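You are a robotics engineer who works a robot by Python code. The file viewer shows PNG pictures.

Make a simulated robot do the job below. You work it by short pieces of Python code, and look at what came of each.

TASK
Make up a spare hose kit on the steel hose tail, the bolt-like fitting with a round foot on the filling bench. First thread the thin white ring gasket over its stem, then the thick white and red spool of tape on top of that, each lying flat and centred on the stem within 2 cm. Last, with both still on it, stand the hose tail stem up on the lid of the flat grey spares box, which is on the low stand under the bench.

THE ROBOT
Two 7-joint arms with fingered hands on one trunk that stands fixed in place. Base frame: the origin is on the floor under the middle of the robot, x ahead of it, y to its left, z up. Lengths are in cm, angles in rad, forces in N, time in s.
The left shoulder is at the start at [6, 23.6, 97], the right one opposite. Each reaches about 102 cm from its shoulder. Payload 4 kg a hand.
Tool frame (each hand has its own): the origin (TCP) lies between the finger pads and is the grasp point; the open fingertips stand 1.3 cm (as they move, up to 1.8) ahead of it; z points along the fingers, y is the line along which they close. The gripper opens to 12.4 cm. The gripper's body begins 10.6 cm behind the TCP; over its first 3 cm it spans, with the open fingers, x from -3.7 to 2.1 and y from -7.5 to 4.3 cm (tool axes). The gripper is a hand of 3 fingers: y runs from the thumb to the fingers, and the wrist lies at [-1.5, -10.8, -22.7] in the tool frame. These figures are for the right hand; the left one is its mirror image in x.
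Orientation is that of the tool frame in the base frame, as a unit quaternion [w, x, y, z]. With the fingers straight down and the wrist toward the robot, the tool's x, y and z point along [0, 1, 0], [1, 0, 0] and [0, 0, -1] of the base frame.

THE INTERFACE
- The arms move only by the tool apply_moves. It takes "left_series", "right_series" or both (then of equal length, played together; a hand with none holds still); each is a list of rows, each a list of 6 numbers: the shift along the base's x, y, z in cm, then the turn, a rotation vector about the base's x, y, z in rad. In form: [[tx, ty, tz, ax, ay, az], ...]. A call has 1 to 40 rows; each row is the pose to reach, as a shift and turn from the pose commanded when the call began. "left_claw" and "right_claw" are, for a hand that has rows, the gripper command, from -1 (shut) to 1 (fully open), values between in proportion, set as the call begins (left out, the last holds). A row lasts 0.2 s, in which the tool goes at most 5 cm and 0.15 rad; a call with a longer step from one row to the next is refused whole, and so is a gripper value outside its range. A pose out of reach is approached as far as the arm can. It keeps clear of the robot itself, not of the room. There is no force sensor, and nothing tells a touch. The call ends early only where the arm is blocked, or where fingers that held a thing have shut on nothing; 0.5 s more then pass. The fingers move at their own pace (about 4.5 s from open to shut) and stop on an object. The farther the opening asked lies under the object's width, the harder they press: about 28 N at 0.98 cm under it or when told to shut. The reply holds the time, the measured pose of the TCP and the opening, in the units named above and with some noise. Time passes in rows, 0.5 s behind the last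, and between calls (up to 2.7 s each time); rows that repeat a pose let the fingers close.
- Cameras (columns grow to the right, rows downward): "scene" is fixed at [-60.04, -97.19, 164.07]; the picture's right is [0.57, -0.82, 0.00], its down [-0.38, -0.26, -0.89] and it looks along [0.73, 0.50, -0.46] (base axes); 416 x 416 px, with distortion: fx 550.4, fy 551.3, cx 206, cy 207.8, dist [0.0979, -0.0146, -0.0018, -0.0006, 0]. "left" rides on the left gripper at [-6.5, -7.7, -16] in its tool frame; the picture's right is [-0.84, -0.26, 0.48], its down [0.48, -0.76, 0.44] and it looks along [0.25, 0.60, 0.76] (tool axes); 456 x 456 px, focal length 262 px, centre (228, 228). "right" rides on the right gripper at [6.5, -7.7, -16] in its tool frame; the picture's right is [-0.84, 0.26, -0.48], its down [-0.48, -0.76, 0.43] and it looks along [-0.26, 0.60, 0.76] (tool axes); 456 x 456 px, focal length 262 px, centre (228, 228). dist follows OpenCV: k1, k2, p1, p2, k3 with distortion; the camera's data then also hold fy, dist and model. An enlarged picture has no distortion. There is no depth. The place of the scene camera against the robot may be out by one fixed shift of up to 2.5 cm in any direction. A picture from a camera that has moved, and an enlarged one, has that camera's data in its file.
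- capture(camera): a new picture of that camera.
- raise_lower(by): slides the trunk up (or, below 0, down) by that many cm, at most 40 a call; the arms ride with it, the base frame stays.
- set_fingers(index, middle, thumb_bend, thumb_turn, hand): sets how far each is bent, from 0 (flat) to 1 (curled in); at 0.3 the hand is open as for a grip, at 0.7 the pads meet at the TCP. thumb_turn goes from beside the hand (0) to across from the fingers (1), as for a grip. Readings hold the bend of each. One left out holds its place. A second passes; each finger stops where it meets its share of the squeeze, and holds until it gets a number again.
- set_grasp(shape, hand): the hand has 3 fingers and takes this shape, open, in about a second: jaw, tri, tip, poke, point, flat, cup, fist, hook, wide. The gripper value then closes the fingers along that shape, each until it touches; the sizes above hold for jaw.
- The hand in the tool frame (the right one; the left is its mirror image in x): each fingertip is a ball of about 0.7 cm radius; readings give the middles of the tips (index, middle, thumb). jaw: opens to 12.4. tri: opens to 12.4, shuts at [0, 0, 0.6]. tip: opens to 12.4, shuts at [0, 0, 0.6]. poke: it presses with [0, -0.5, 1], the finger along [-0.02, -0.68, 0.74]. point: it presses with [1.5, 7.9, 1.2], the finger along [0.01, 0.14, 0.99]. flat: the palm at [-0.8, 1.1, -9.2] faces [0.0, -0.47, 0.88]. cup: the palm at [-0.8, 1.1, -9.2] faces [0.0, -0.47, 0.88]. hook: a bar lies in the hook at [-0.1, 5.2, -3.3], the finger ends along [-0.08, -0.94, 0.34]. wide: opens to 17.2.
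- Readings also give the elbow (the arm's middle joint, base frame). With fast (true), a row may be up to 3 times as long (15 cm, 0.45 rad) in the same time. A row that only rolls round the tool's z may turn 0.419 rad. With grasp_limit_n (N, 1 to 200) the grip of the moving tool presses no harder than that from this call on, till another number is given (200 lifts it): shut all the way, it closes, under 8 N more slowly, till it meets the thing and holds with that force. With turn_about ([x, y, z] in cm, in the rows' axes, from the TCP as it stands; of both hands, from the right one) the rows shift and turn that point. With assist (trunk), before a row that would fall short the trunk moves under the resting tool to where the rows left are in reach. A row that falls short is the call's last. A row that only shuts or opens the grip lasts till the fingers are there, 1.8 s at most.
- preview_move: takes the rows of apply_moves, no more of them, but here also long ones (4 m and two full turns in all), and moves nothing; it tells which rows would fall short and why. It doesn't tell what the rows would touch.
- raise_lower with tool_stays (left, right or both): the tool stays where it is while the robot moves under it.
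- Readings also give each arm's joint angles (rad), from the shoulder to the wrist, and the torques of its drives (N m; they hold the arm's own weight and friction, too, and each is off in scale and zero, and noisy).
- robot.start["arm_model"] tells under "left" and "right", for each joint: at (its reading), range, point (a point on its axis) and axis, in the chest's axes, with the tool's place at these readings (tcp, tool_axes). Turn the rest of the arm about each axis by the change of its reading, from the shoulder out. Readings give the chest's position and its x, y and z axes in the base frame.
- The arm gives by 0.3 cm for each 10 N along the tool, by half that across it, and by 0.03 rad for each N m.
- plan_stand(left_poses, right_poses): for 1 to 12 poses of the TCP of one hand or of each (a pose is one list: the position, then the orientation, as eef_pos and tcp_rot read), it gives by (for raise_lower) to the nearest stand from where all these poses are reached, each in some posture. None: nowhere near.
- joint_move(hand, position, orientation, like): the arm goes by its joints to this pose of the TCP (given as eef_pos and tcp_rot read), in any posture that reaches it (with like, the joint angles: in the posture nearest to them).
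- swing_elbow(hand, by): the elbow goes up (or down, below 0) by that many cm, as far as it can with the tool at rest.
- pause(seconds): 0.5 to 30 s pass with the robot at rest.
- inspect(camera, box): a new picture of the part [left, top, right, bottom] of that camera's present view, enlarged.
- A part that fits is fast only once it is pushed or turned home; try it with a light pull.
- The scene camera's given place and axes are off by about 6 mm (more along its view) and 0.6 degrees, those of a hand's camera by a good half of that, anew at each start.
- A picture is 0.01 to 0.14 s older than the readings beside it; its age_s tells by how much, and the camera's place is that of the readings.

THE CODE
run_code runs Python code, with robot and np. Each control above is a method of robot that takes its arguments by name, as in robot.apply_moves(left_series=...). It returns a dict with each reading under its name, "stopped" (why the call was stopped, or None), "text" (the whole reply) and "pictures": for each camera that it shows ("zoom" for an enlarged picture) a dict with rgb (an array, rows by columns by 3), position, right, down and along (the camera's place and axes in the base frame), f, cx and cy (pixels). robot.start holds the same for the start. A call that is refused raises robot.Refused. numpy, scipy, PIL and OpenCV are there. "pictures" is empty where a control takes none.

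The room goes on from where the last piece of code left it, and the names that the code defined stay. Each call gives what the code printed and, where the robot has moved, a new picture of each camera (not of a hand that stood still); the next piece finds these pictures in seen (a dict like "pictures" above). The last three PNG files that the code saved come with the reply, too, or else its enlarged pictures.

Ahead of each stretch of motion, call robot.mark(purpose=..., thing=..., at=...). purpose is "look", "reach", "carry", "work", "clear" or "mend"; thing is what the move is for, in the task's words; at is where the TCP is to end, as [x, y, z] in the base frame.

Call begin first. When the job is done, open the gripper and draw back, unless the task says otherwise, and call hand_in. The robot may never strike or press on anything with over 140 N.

Request:
begin()

```text
The code runs in /workdir/runs/start0.
t: 0.0
left_eef_pos: [62.63, 13.09, 120.54]
left_tcp_rot: [-0.001, 0.707, 0.707, -0.001]
left_gripper_width: 12.38
left_shape: jaw
left_bend: [0.3, 0.3, 0.3, 0.98]
left_fingertips: [[-0.77, 6.89, 0.53], [0.91, 6.97, 0.48], [-0.03, -6.92, 0.18]]
left_joint angles: [-0.48, 0.276, 0.01, 1.314, -0.618, 1.141, 0.515]
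left_joint torques: [-5.64, -15.89, 2.49, -9.81, -0.34, -0.59, 0.18]
left_elbow: [19.4, 29.89, 134.04]
right_eef_pos: [44.77, -35.38, 119.57]
right_tcp_rot: [-0.001, 0.707, 0.707, 0.0]
right_gripper_width: 12.37
right_shape: jaw
right_bend: [0.3, 0.3, 0.3, 0.98]
right_fingertips: [[0.76, 6.91, 0.49], [-0.96, 6.86, 0.56], [0.05, -6.9, 0.23]]
right_joint angles: [0.314, -0.328, 0.283, 1.765, -0.208, 1.03, -0.087]
right_joint torques: [-1.25, -5.57, 2.71, -8.44, 0.19, -0.64, 0.1]
right_elbow: [-2.44, -32.99, 134.88]
trunk travel left (down, up): [-33.3, 25.7]
chest position: [0.07, 0.01, 96.91]
chest axes: [[1.0, -0.0002, -0.0011], [0.0002, 1.0, 0.0004], [0.0011, -0.0004, 1.0]]
at 0 s; pictures: scene, right, left
```

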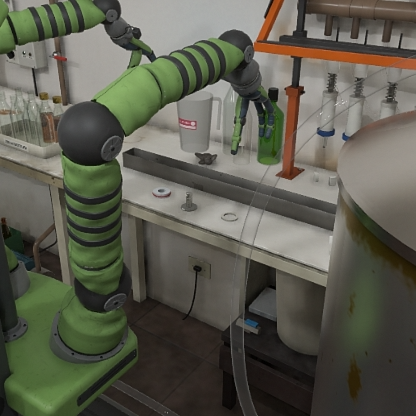

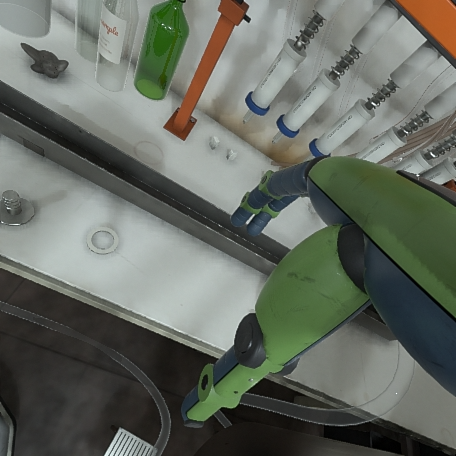

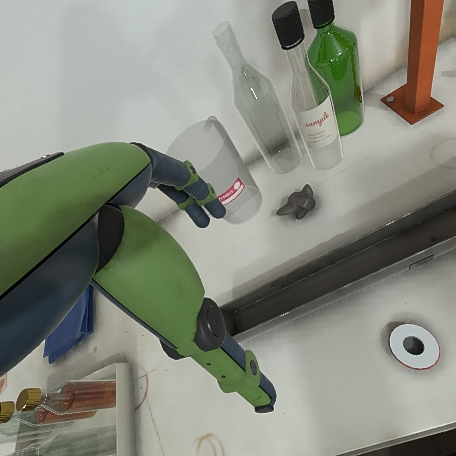

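```python
import numpy as np, json
from PIL import Image
S=robot.start
print(S.keys())
for k,v in S['pictures'].items():
    print(k,{a:(b if a!='rgb' else b.shape) for a,b in v.items()})
print(json.dumps(S['arm_model'],default=lambda o:np.array(o).tolist()))
r=robot.inspect(camera='scene',box=[130,160,260,260])
print(r['text'])
Z1=r['pictures']['zoom']
print({a:(b if a!='rgb' else b.shape) for a,b in Z1.items()})
r=robot.inspect(camera='scene',box=[200,260,356,416])
Z2=r['pictures']['zoom']
r=robot.inspect(camera='scene',box=[0,0,416,416])
Z3=r['pictures']['zoom']
```

```text
dict_keys(['stopped', 'text', 't', 'left_eef_pos', 'left_tcp_rot', 'left_gripper_width', 'left_shape', 'left_bend', 'left_fingertips', 'left_joint angles', 'left_joint torques', 'left_elbow', 'right_eef_pos', 'right_tcp_rot', 'right_gripper_width', 'right_shape', 'right_bend', 'right_fingertips', 'right_joint angles', 'right_joint torques', 'right_elbow', 'trunk travel left (down, up)', 'chest position', 'chest axes', 'pictures', 'arm_model'])
scene {'position': array([-60.04, -97.19, 164.07]), 'right': array([ 0.5667, -0.8239,  0.    ]), 'down': array([-0.3802, -0.2615, -0.8872]), 'along': array([ 0.731 ,  0.5028, -0.4614]), 'f': 550.4, 'cx': 206.0, 'cy': 207.8, 'fy': 551.3, 'dist': array([ 0.0979, -0.0146, -0.0018, -0.0006,  0.    ]), 'model': 'radial', 'age_s': 0.042, 'rgb': (416, 416, 3)}
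right {'position': array([ 37.22, -29.1 , 135.67]), 'right': array([ 0.2571, -0.8374,  0.4824]), 'down': array([-0.7604, -0.4833, -0.4339]), 'along': array([ 0.5964, -0.2553, -0.761 ]), 'f': 262.5, 'cx': 228.0, 'cy': 228.0, 'age_s': 0.026, 'rgb': (456, 456, 3)}
left {'position': array([ 55.09,   6.55, 136.4 ]), 'right': array([-0.2582, -0.8383, -0.4803]), 'down': array([-0.7597,  0.4833, -0.4351]), 'along': array([ 0.5969,  0.2525, -0.7616]), 'f': 262.5, 'cx': 228.0, 'cy': 228.0, 'age_s': 0.042, 'rgb': (456, 456, 3)}
{"left": {"at": [-0.47909, 0.27646, 0.011, 1.31371, -0.6175, 1.14057, 0.5154], "range": [[-2.25147, 2.25147], [-1.46608, 2.05949], [-2.56563, 2.56563], [0.03491, 2.56563], [-2.86234, 2.86234], [-2.00713, 2.00713], [-3.00197, 3.00197]], "point": [[5.91, 17.69, -16.14], [5.89, 23.59, 0.03], [8.77, 26.12, 11.32], [18.81, 29.98, 37.29], [29.36, 25.98, 42.7], [51.64, 14.65, 46.34], [55.86, 14.64, 40.76]], "axis": [[-0.0011, 0.3432, 0.9393], [0.4614, 0.8335, -0.3041], [-0.2411, -0.212, -0.9471], [0.4707, 0.8278, -0.3052], [-0.8821, 0.4484, -0.1443], [0.3939, 0.8701, 0.2962], [-0.6027, 0.0011, 0.798]], "slides": [false, false, false, false, false, false, false], "tcp": [62.43, 13.11, 23.69], "tool_axes": [[0.0006, 1.0, -0.001], [1.0, -0.0006, 0.0011], [0.0011, -0.001, -1.0]]}, "right": {"at": [0.31486, -0.32882, 0.28222, 1.76523, -0.20822, 1.0294, -0.08762], "range": [[-2.25147, 2.25147], [-1.46608, 2.05949], [-2.56563, 2.56563], [0.03491, 2.56563], [-2.86234, 2.86234], [-2.00713, 2.00713], [-3.00197, 3.00197]], "point": [[5.91, -17.63, -16.12], [5.89, -23.52, 0.04], [2.22, -26.27, 11.05], [-2.63, -33.16, 37.87], [8.69, -35.03, 42.87], [33.75, -36.93, 45.47], [37.96, -36.94, 39.88]], "axis": [[0.0011, 0.3426, -0.9395], [0.3094, 0.8933, 0.3261], [-0.3081, -0.2302, 0.9231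], [0.0466, 0.9655, 0.2563], [0.9918, -0.0752, 0.103], [0.0702, 0.9962, 0.0521], [0.6024, -0.0007, -0.7982]], "slides": [false, false, false, false, false, false, false], "tcp": [44.52, -35.44, 22.8], "tool_axes": [[0.0003, 1.0, -0.0006], [1.0, -0.0003, 0.0007], [0.0007, -0.0006, -1.0]]}}
3.20 times; it has an f, cx and cy of its own
{'position': array([-60.04, -97.19, 164.07]), 'right': array([ 0.5667, -0.8239,  0.    ]), 'down': array([-0.3802, -0.2615, -0.8872]), 'along': array([ 0.731 ,  0.5028, -0.4614]), 'f': 1763.8, 'cx': 243.1, 'cy': 200.9, 'age_s': 0.042, 'rgb': (416, 416, 3)}
at 0 s; pictures: 002_zoom.png, 003_zoom.png, 004_zoom.png
```

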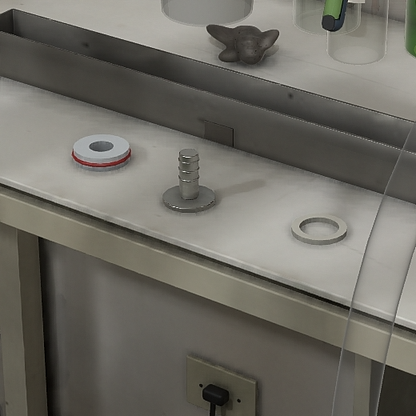

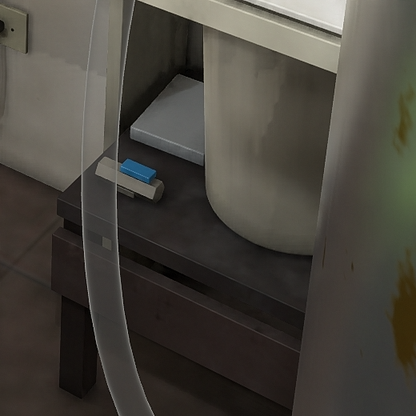

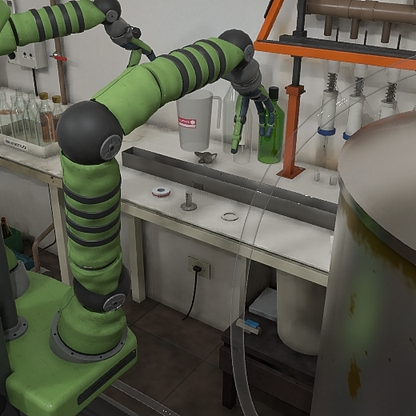

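```python
import cv2
from scipy.spatial.transform import Rotation as R
def ray(P,u,v):
    if 'dist' in P and P.get('dist') is not None:
        K=np.array([[P['f'],0,P['cx']],[0,P.get('fy',P['f']),P['cy']],[0,0,1.]])
        x,y=cv2.undistortPoints(np.array([[[u,v]]],float),K,np.array(P['dist']))[0,0]
    else:
        x=(u-P['cx'])/P['f']; y=(v-P['cy'])/P.get('fy',P['f'])
    d=np.array(P['along'])+x*np.array(P['right'])+y*np.array(P['down'])
    return np.array(P['position'],float), d/np.linalg.norm(d)
def proj(P,X):
    X=np.atleast_2d(np.array(X,float))-P['position']
    c=np.stack([X@P['right'],X@P['down'],X@P['along']],1)
    if 'dist' in P and P.get('dist') is not None:
        K=np.array([[P['f'],0,P['cx']],[0,P.get('fy',P['f']),P['cy']],[0,0,1.]])
        return cv2.projectPoints(c,np.zeros(3),np.zeros(3),K,np.array(P['dist']))[0][:,0]
    return np.stack([P['cx']+P['f']*c[:,0]/c[:,2],P['cy']+P.get('fy',P['f'])*c[:,1]/c[:,2]],1)
def onz(P,u,v,z):
    o,d=ray(P,u,v); return o+d*(z-o[2])/d[2]
def tri(*obs):
    A=np.zeros((3,3));b=np.zeros(3);rs=[]
    for P,u,v in obs:
        o,d=ray(P,u,v);M=np.eye(3)-np.outer(d,d);A+=M;b+=M@o;rs.append((o,M))
    X=np.linalg.solve(A,b)
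    return X,[float(np.linalg.norm(M@(X-o))) for o,M in rs]
def zoom(cam,box):
    return robot.inspect(camera=cam,box=[int(b) for b in box])['pictures']['zoom']
def save(P,name,scale=2,gain=1.0):
    im=P['rgb'] if isinstance(P,dict) else P
    im=np.clip(im.astype(float)*gain,0,255).astype(np.uint8)
    Image.fromarray(im).resize((im.shape[1]*scale,im.shape[0]*scale),Image.LANCZOS).save(name)
np.set_printoptions(precision=3,suppress=True)
P0=S['pictures']
Zs_t=zoom('scene',[145,165,215,235])
Zs_g=zoom('scene',[180,175,250,245])
Zr=zoom('right',[0,160,130,290])
Zl=zoom('left',[370,305,456,391])
save(np.hstack([Zs_t['rgb'],Zs_g['rgb']]),'a.png')
save(Zr,'b.png');save(Zl,'c.png')
for Z in (Zs_t,Zs_g,Zr,Zl): print(Z['f'],Z['cx'],Z['cy'],Z['rgb'].shape)
```

```text
3276.8 362.5 254.1 (416, 416, 3)
3273.0 154.3 194.8 (416, 416, 3)
920.7 799.8 238.5 (456, 456, 3)
1391.7 -752.9 -408.3 (456, 456, 3)
at 0 s; pictures: a.png, b.png, c.png
```

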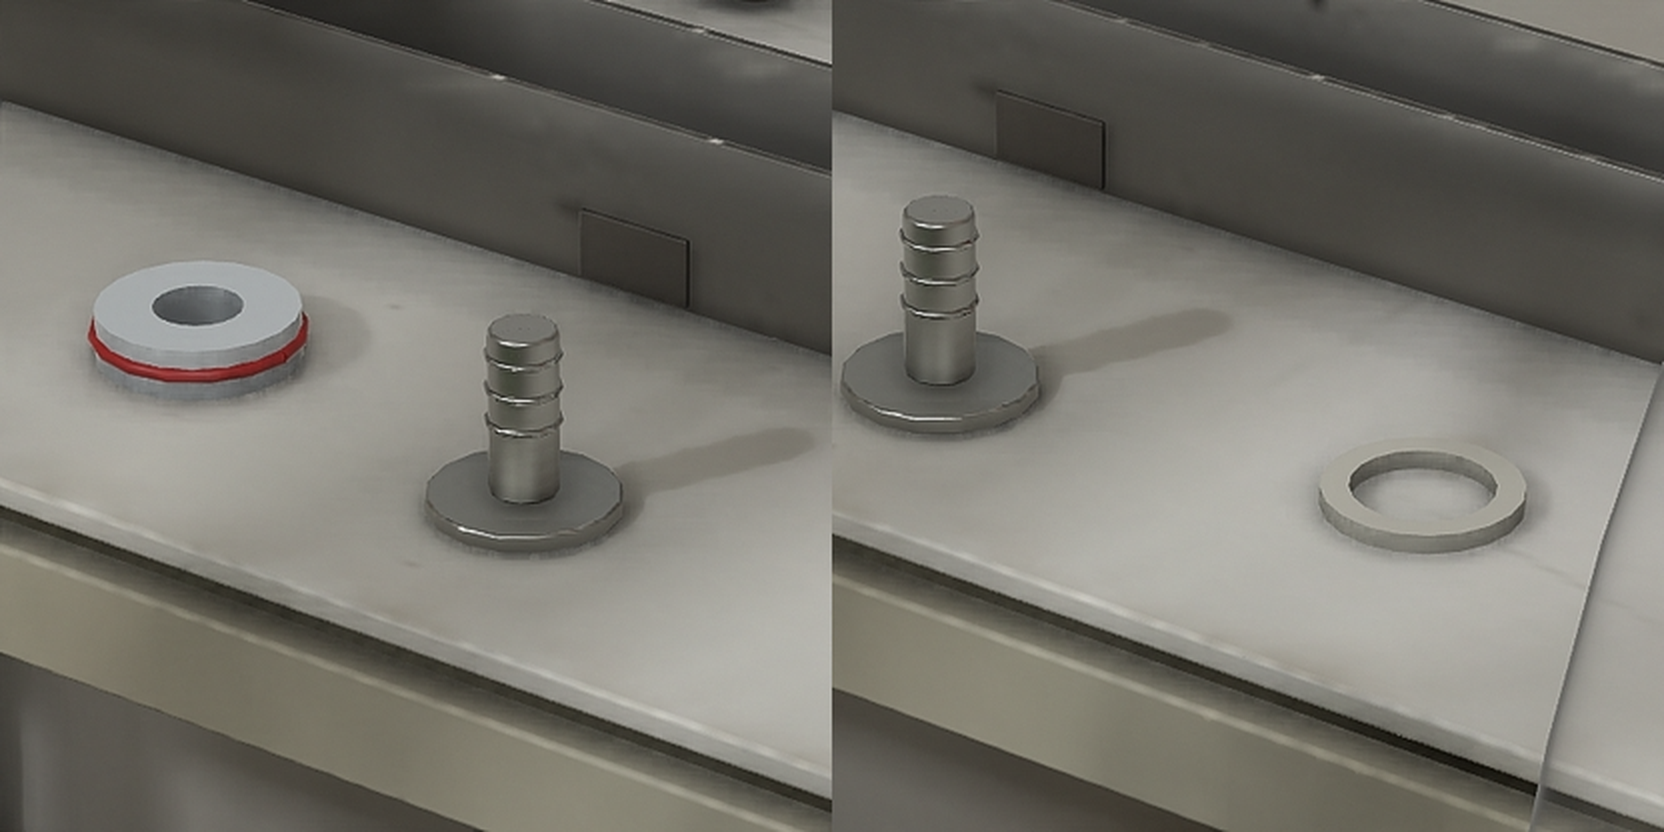

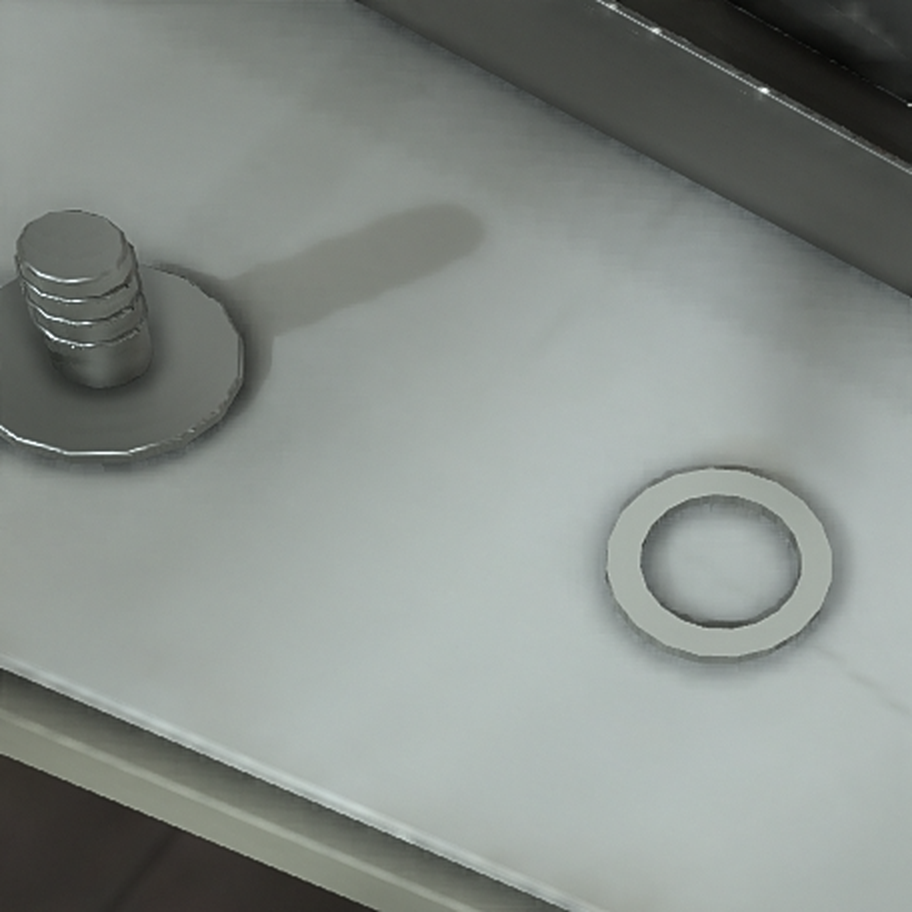

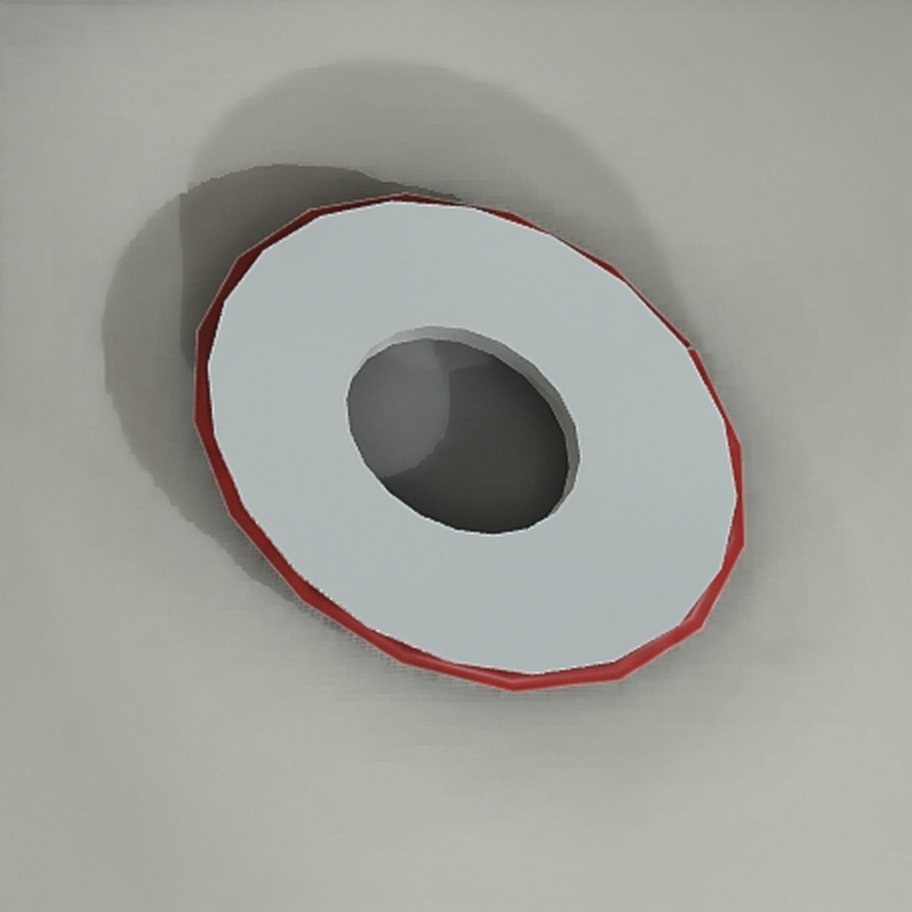

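```python
print('spool',tri((Zs_t,99,152.5),(Zl,231.5,215)))
print('stem',tri((Zs_t,262,164.5),(Zr,35.5,123)))
print('gasket',tri((Zs_g,295.5,243),(Zr,360,281)))
print('foot',tri((Zs_t,262,246),(Zr,51.5,178.5)))
La=zoom('scene',[255,135,325,205]); Lb=zoom('right',[140,85,220,165]); Lc=zoom('left',[370,60,456,146])
Ma=zoom('scene',[170,120,240,190]); Mb=zoom('right',[5,20,85,100]); Mc=zoom('left',[255,165,335,245])
def pad(a): 
    o=np.zeros((456,456,3),np.uint8);o[:a.shape[0],:a.shape[1]]=a;return o
save(np.hstack([pad(La['rgb']),Lb['rgb'],Lc['rgb']]),'a.png',1)
save(np.hstack([pad(Ma['rgb']),Mb['rgb'],Mc['rgb']]),'b.png',1)
```

```text
spool (array([58.21 ,  1.601, 90.111]), [0.7012118342182372, 0.7012118342182353])
stem (array([ 55.443, -10.982,  94.229]), [0.6832522639242926, 0.6832522639243035])
gasket (array([ 57.637, -23.883,  89.341]), [0.504274477714814, 0.5042744777148179])
foot (array([ 55.355, -11.027,  89.779]), [0.6342399267975058, 0.6342399267975022])
at 0 s; pictures: a.png, b.png
```

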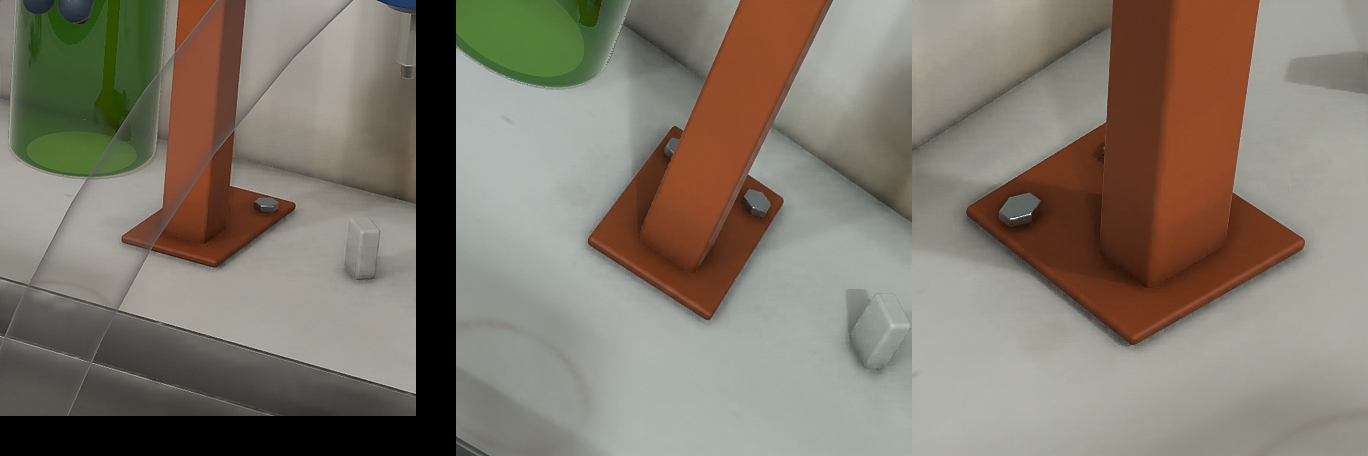

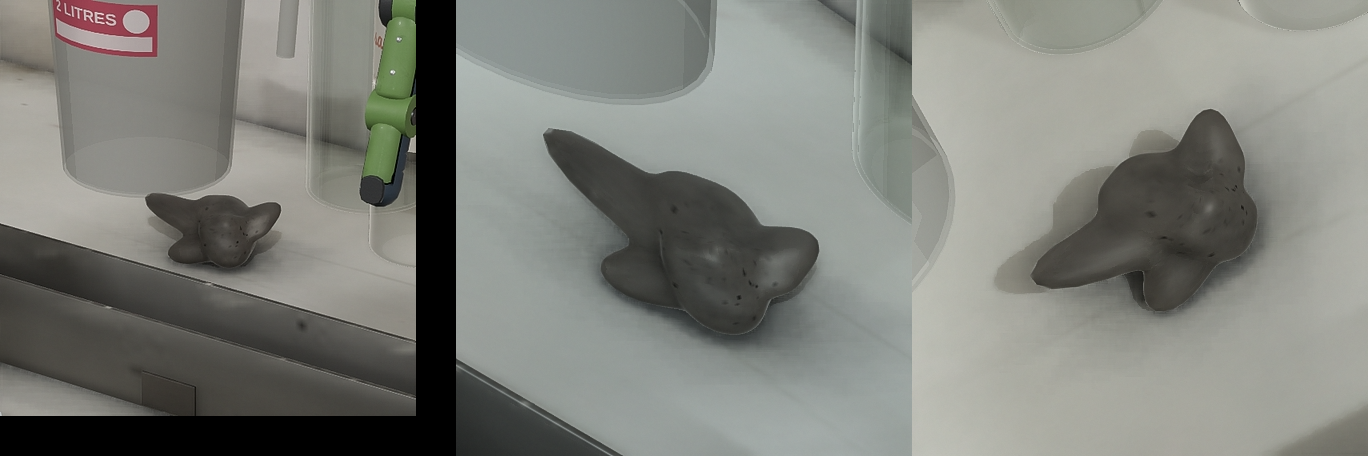

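```python
def Rq(q): return R.from_quat([q[1],q[2],q[3],q[0]])
def qR(r):
    q=r.as_quat(); return [float(q[3]),float(q[0]),float(q[1]),float(q[2])]
def tips(st,h): return np.array(st[h+'_eef_pos'])+Rq(st[h+'_tcp_rot']).apply(np.array(st[h+'_fingertips']))
print(tri((Lb,589-456,241),(Lc,1133-912,341)),tri((Lb,709-456,317),(Lc,1303-912,241)),tri((Lb,674-456,209),(Lc,1151-912,214)))
for h in ('left','right'):
    print(h,proj(P0['scene'],tips(S,h)),proj(P0[h],tips(S,h)))
def mark(P,pts,rad=None,scale=2,gain=1.0):
    im=np.clip(P['rgb'].astype(float)*gain,0,255).astype(np.uint8)
    im=cv2.resize(im,None,fx=scale,fy=scale,interpolation=cv2.INTER_CUBIC)
    pts=np.atleast_2d(pts)
    for X,p in zip(pts,proj(P,pts)):
        dep=(X-P['position'])@P['along']
        if dep<=0 or np.abs(p).max()>1e4: continue
        c=(int(round(p[0]*scale)),int(round(p[1]*scale)))
        cv2.circle(im,c,2,(255,0,0),-1)
        if rad: cv2.circle(im,c,int(rad*P['f']/dep*scale),(255,255,0),1)
    return im
Fs=zoom('scene',[215,100,285,170]); Fr1=zoom('right',[210,180,286,256]); Fr2=zoom('right',[160,375,236,451])
Fl1=zoom('left',[170,170,246,246]); Fl2=zoom('left',[225,360,301,436])
Image.fromarray(mark(Fs,tips(S,'right'),0.7,gain=1.4)).save('a.png')
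Image.fromarray(np.hstack([mark(Fr1,tips(S,'right'),0.7,gain=1.6),mark(Fr2,tips(S,'right'),0.7,gain=2.5)])).save('b.png')
Image.fromarray(np.hstack([mark(Fl1,tips(S,'left'),0.7,gain=1.4),mark(Fl2,tips(S,'left'),0.7,gain=1.4)])).save('c.png')
```

```text
(array([ 91.548, -20.205,  88.954]), [0.2144900995348798, 0.21449009953487913]) (array([ 91.557, -26.167,  89.037]), [0.22911532121444572, 0.22911532121445383]) (array([ 94.36 , -22.631,  91.002]), [0.42388266116887524, 0.4238826611688525])
left [[151.23   81.161]
 [147.158  80.111]
 [118.592  89.559]] [[220.079 215.985]
 [203.647 224.536]
 [266.361 406.133]]
right [[254.482 129.647]
 [260.566 131.345]
 [226.199 146.315]] [[231.847 214.968]
 [247.573 225.452]
 [182.618 402.995]]
at 0 s; pictures: a.png, b.png, c.png
```

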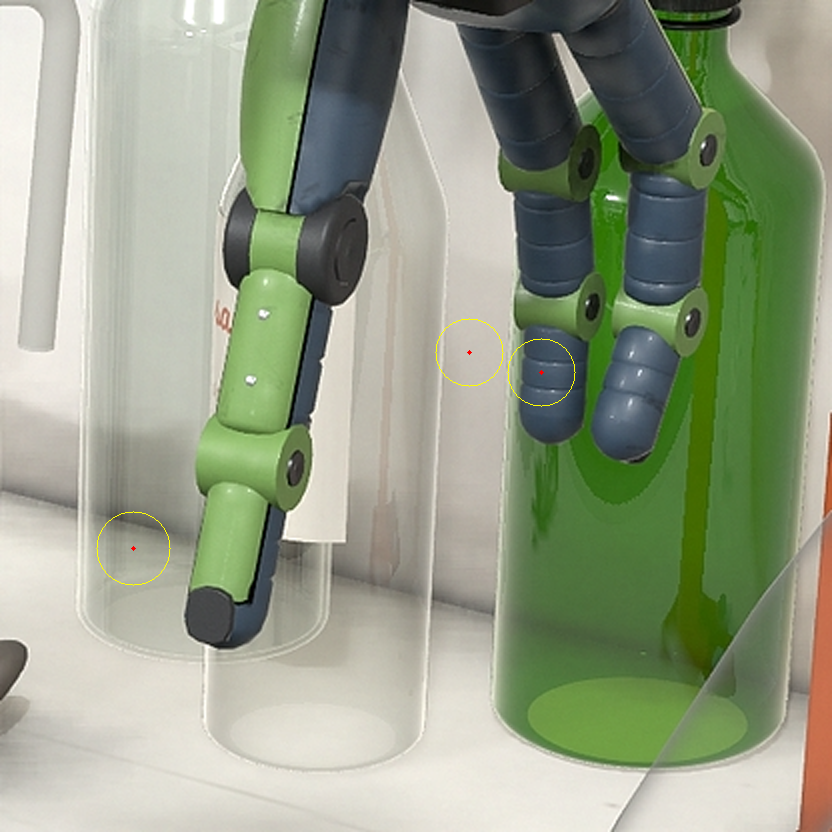

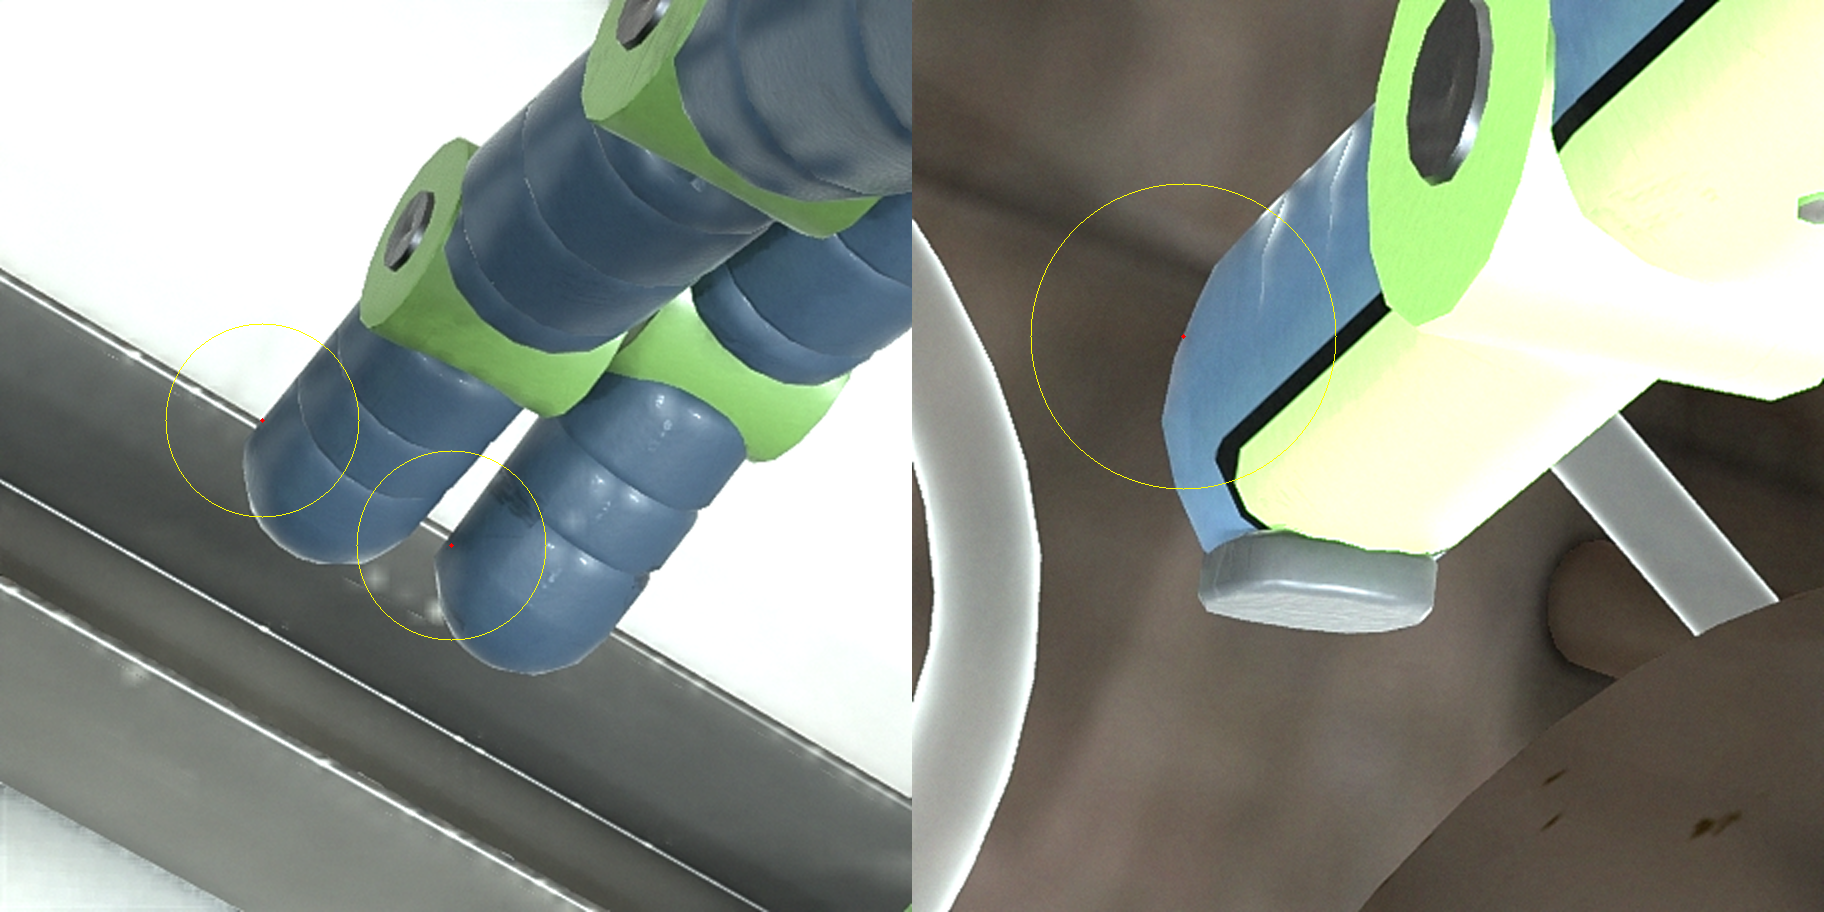

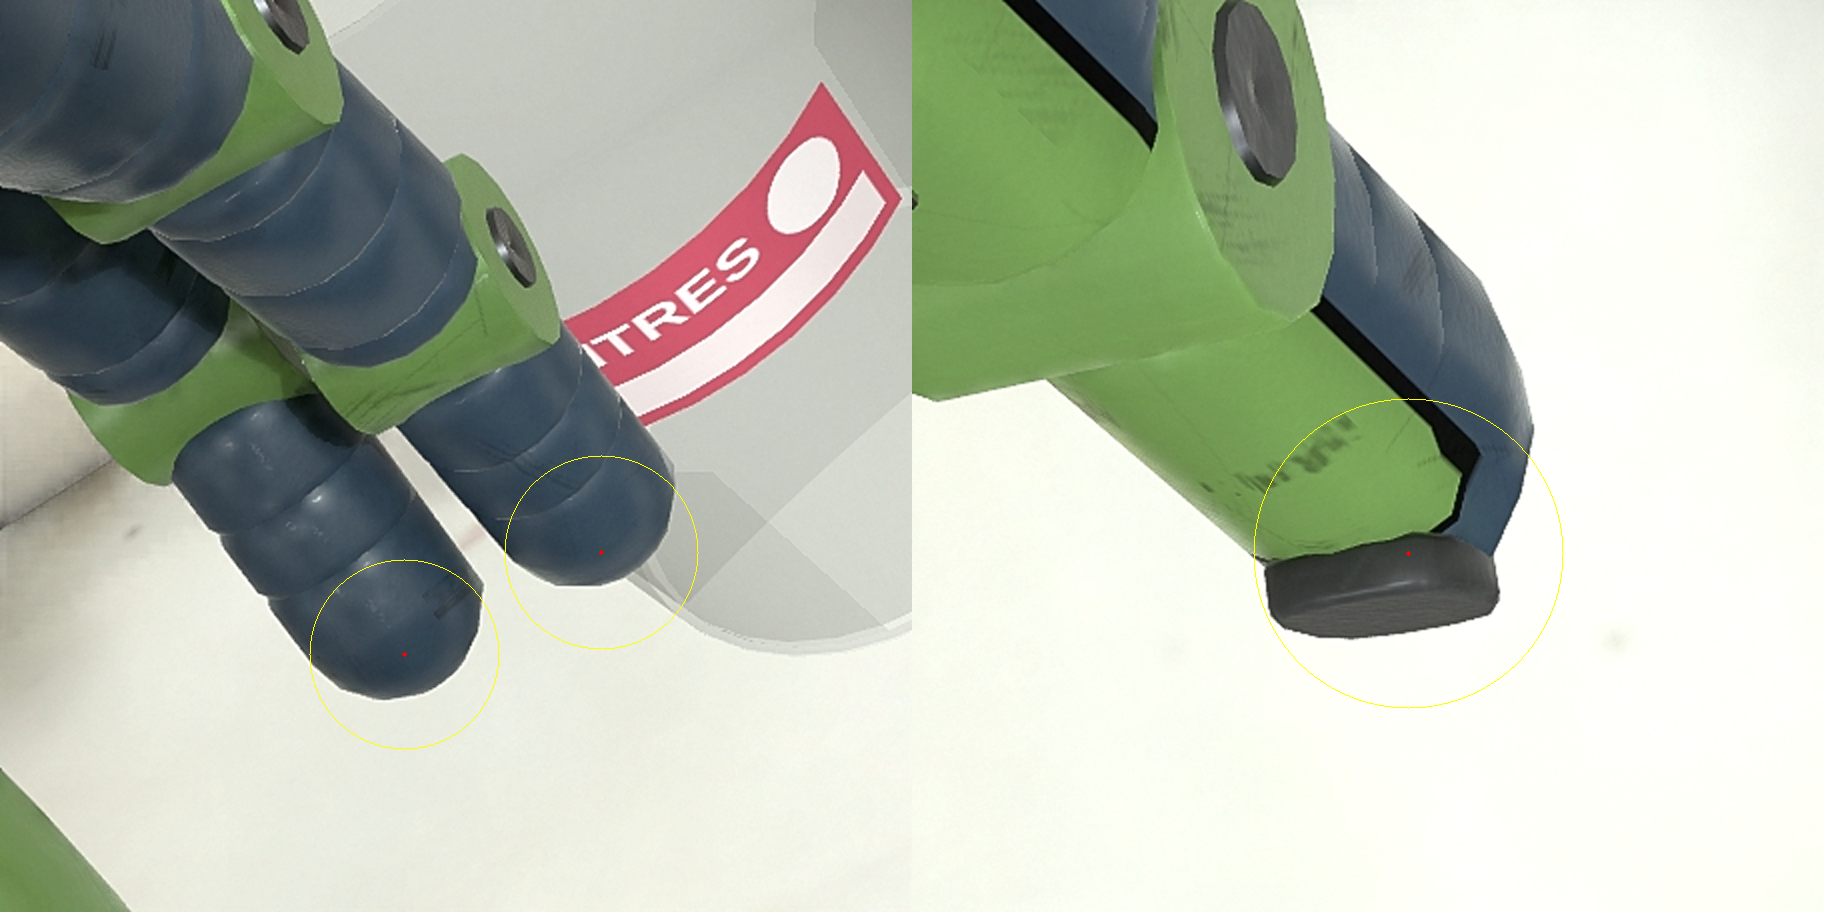

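```python
from scipy.optimize import least_squares
for Z in (P0['right'],Zr,Lb,Fr1,Fr2): print(Z['position'],Z['along'])
CAL={c:np.zeros(6) for c in ('scene','left','right')}
def cor(P,cam,cal=None):
    c=CAL[cam] if cal is None else cal
    M=np.stack([P['right'],P['down'],P['along']],1)
    Q=dict(P);Q['position']=np.array(P['position'])+M@c[:3]
    M2=M@R.from_rotvec(c[3:]).as_matrix()
    Q['right'],Q['down'],Q['along']=M2.T
    return Q
OBS=[] # cam,P,u,v,landmark(str) or xyz, sigma cm
def ob(cam,P,u,v,L,s=0.1): OBS.append((cam,{k:v_ for k,v_ in P.items() if k!='rgb'},u,v,L,s))
tr=tips(S,'right');tl=tips(S,'left')
ob('scene',Fs,551/2,412/2,tr[0]);ob('scene',Fs,623/2,430/2,tr[1]);ob('scene',Fs,232/2,611/2,tr[2])
ob('right',Fr1,338/2,470/2,tr[0],.06);ob('right',Fr1,530/2,580/2,tr[1],.06);ob('right',Fr2,406/2,405/2,tr[2],.12)
ob('left',Fl1,579/2,491/2,tl[0],.06);ob('left',Fl1,390/2,605/2,tl[1],.06);ob('left',Fl2,466/2,410/2,tl[2],.12)
ob('scene',Zs_t,99,152.5,'spool');ob('left',Zl,231.5,215,'spool')
ob('scene',Zs_t,262,164.5,'stem');ob('right',Zr,35.5,123,'stem')
ob('scene',Zs_g,295.5,243,'gasket');ob('right',Zr,360,281,'gasket')
ob('scene',Zs_t,262,246,'foot');ob('right',Zr,51.5,178.5,'foot',.2)
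ob('right',Lb,589-456,241,'p1');ob('left',Lc,1133-912,341,'p1');ob('scene',La,122,238,'p1')
ob('right',Lb,709-456,317,'p2');ob('left',Lc,1304-912,241,'p2');ob('scene',La,216,261,'p2')
ob('right',Lb,758-456,202,'b1');ob('scene',La,266,203,'b1')
ob('right',Lb,676-456,127,'p3');ob('left',Lc,967-912,210,'p3')
ob('right',Mb,674-456,209,'m1');ob('left',Mc,1151-912,214,'m1');ob('scene',Ma,208,209,'m1',.2)
ob('right',Mb,547-456,132,'m2');ob('left',Mc,1035-912,281,'m2');ob('scene',Ma,147,196,'m2')
LM={}
def solve(verbose=True):
    names=sorted({o[4] for o in OBS if isinstance(o[4],str)})
    names=[n for n in names if sum(1 for o in OBS if isinstance(o[4],str) and o[4]==n)>1]
    use=[o for o in OBS if (not isinstance(o[4],str)) or o[4] in names]
    cams=['scene','left','right']
    x0=[CAL[c] for c in cams]+[tri(*[(cor(o[1],o[0]),o[2],o[3]) for o in use if isinstance(o[4],str) and o[4]==n])[0] for n in names]
    x0=np.concatenate(x0)
    pri=np.array([1.5]*3+[.01]*3+([.35]*3+[.006]*3)*2)
    def res(x):
        out=[x[:18]/pri]
        for cam,P,u,v,L,s in use:
            i=cams.index(cam);o,d=ray(cor(P,cam,x[6*i:6*i+6]),u,v)
            X=x[18+3*names.index(L):21+3*names.index(L)] if isinstance(L,str) else L
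            out.append(np.cross(X-o,d)/s)
        return np.concatenate(out)
    sol=least_squares(res,x0)
    sd=np.sqrt(np.diag(np.linalg.inv(sol.jac.T@sol.jac)))
    for i,c in enumerate(cams):
        CAL[c]=sol.x[6*i:6*i+6]
        if verbose: print(c,CAL[c][:3],np.degrees(CAL[c][3:]),'sd',sd[6*i:6*i+3])
    for j,n in enumerate(names):
        LM[n]=sol.x[18+3*j:21+3*j]
        if verbose: print(n,LM[n],'sd',sd[18+3*j:21+3*j])
    if verbose: print('res',np.linalg.norm(sol.fun[18:].reshape(-1,3),axis=1).round(1))
solve()
```

```text
[ 37.22 -29.1  135.67] [ 0.596 -0.255 -0.761]
[ 37.22 -29.1  135.67] [ 0.596 -0.255 -0.761]
[ 37.22 -29.1  135.67] [ 0.596 -0.255 -0.761]
[ 37.22 -29.1  135.67] [ 0.596 -0.255 -0.761]
[ 37.22 -29.1  135.67] [ 0.596 -0.255 -0.761]
scene [-1.302 -1.358 -1.154] [-0.152 -0.201 -0.221] sd [0.461 0.526 0.698]
left [ 0.099  0.393 -0.264] [-0.057  0.107  0.138] sd [0.11  0.114 0.164]
right [-0.485 -0.265 -0.085] [ 0.146 -0.204  0.366] sd [0.1   0.098 0.149]
b1 [ 98.042 -24.55   90.753] sd [0.488 0.207 0.388]
foot [54.916 -9.8   90.53 ] sd [0.311 0.254 0.367]
gasket [ 56.94  -22.777  90.483] sd [0.196 0.152 0.279]
m1 [85.371  5.8   92.985] sd [0.337 0.168 0.404]
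m2 [85.593 10.325 92.646] sd [0.362 0.191 0.437]
p1 [ 90.09  -19.607  90.202] sd [0.323 0.166 0.332]
p2 [ 90.061 -25.43   90.3  ] sd [0.322 0.174 0.323]
p3 [ 99.948 -19.652  90.303] sd [0.456 0.189 0.414]
spool [57.057  2.302 91.487] sd [0.182 0.162 0.32 ]
stem [54.964 -9.841 95.034] sd [0.215 0.186 0.32 ]
res [0.7 0.6 1.3 0.8 1.  0.4 0.8 0.7 0.4 0.  0.  0.3 0.3 0.2 0.2 0.2 0.4 0.2
 0.1 0.  0.6 0.2 0.5 0.3 0.3 0.3 0.3 0.3 0.2 0.3 0.  0.2 0.2]
at 0 s; pictures: none, as the robot has not moved
```

```python
U1=zoom('scene',[225,270,305,350]);U2=zoom('scene',[200,316,300,416]);U3=zoom('right',[0,250,206,456])
def gam(a,g=0.6): return (255*(a/255.)**g).astype(np.uint8)
save(gam(U1['rgb']),'a.png');save(gam(U2['rgb'],.5),'b.png');save(gam(U3['rgb']),'c.png')
```

```text
at 0 s; pictures: a.png, b.png, c.png
```

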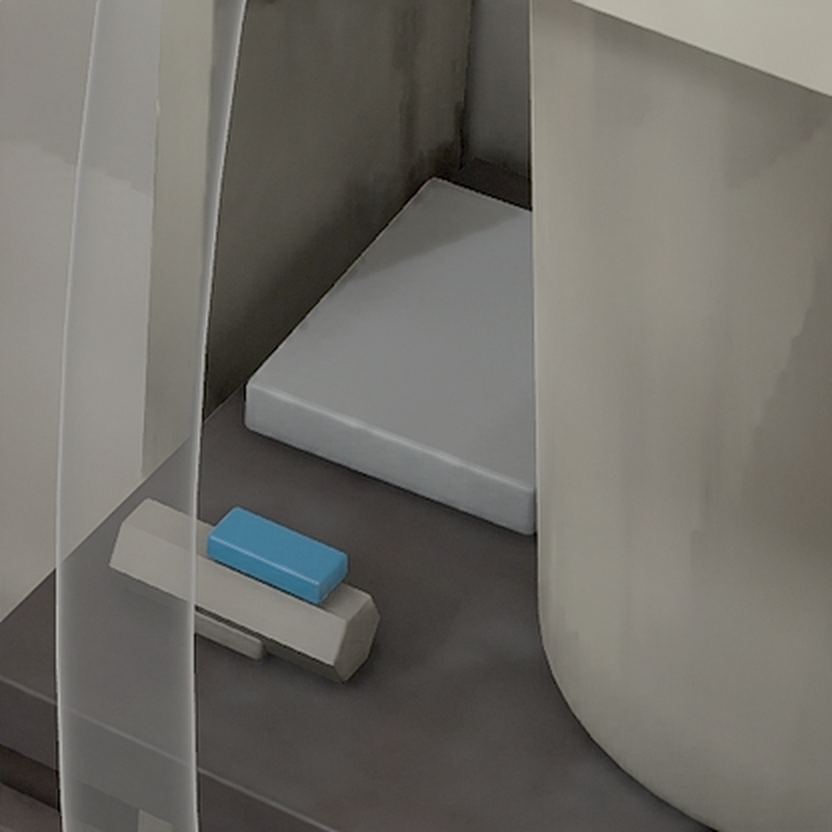

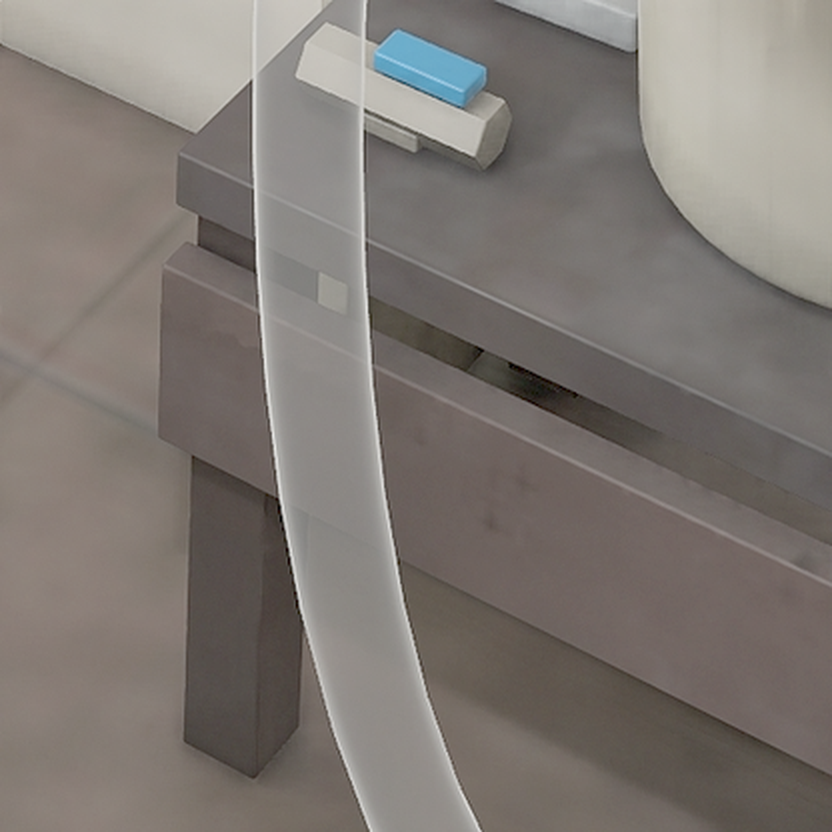

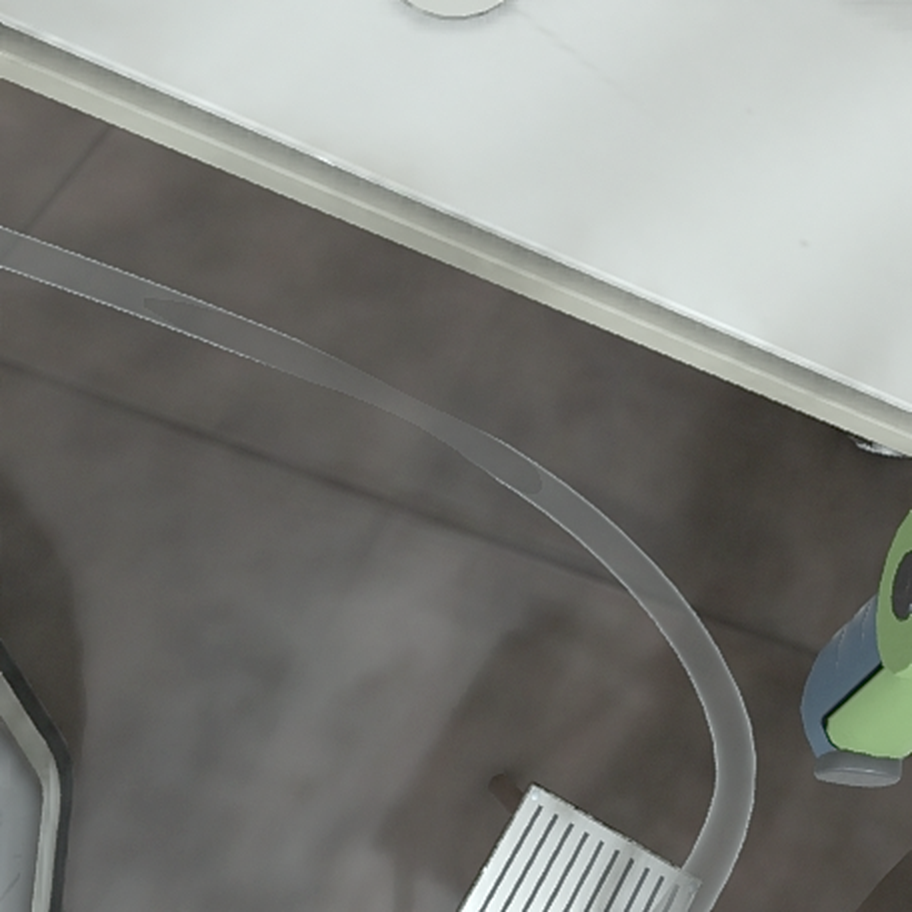

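```python
def onax(P,u,v,ax,val):
    o,d=ray(P,u,v); return o+d*(val-o[ax])/d[ax]
u1=cor(U1,'scene');u2=cor(U2,'scene');u3=cor(U3,'right')
for p in [(184,742),(256,778),(299,727)]: print('leg',onz(u2,p[0]/2,p[1]/2,0))
lg=onz(u2,92,371,0)
for dx in (0,-1,-2): print('top corner',onax(u2,178/2,152/2,0,lg[0]+dx),onax(u2,830/2,452/2,0,lg[0]+dx))
print('wall floor',onz(u2,0,22,0),onz(u2,195/2,133/2,0))
zt=onax(u2,178/2,152/2,0,lg[0]-1)[2]
for p in [(246,427),(531,535)]: print('box bottom',onz(u1,p[0]/2,p[1]/2,zt))
bb=onz(u1,123,213.5,zt)
zb=onax(u1,247/2,383/2,0,bb[0])[2];print(zb)
for p in [(247,383),(531,487),(434,177)]: print('box top',onz(u1,p[0]/2,p[1]/2,zb))
for p in [(345,683),(540,620),(600,745),(700,820),(468,160)]: print('on stand',onz(u1,p[0]/2,p[1]/2,zt))
print('bench edge',onz(u3,0,8,90),onz(u3,455,205,90))
z1=cor(Z1,'scene')
print('bench edge scene',onz(cor(Zs_t,'scene'),0,240,90),onz(cor(Zs_g,'scene'),415,415,90))
H1=zoom('scene',[200,20,416,236]);H2=zoom('right',[220,220,456,456]);H3=zoom('scene',[90,180,330,416])
save(H1,'a.png');save(gam(H2['rgb']),'b.png');save(gam(H3['rgb']),'c.png')
```

```text
leg [ 68.786 -14.002   0.   ]
leg [ 68.902 -17.876   0.   ]
leg [ 72.589 -17.891   0.   ]
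top corner [ 68.786 -13.062  34.503] [ 68.786 -43.913  34.358]
top corner [ 67.786 -13.703  35.514] [ 67.786 -44.317  35.37 ]
top corner [ 66.786 -14.344  36.525] [ 66.786 -44.721  36.382]
wall floor [104.806  21.979   0.   ] [104.747   8.92    0.   ]
box bottom [ 84.156 -15.136  35.514]
box bottom [ 84.701 -26.455  35.514]
37.471167940606335
box top [ 84.156 -15.093  37.471]
box top [ 84.816 -26.259  37.471]
box top [ 98.992 -14.449  37.471]
on stand [ 74.197 -25.001  35.514]
on stand [ 80.864 -28.879  35.514]
on stand [ 76.386 -33.558  35.514]
on stand [ 75.025 -37.967  35.514]
on stand [103.16  -13.731  35.514]
bench edge [ 48.559 -12.334  90.   ] [ 48.424 -46.353  90.   ]
bench edge scene [48.698  2.008 90.   ] [ 47.254 -35.245  90.   ]
at 0 s; pictures: a.png, b.png, c.png
```

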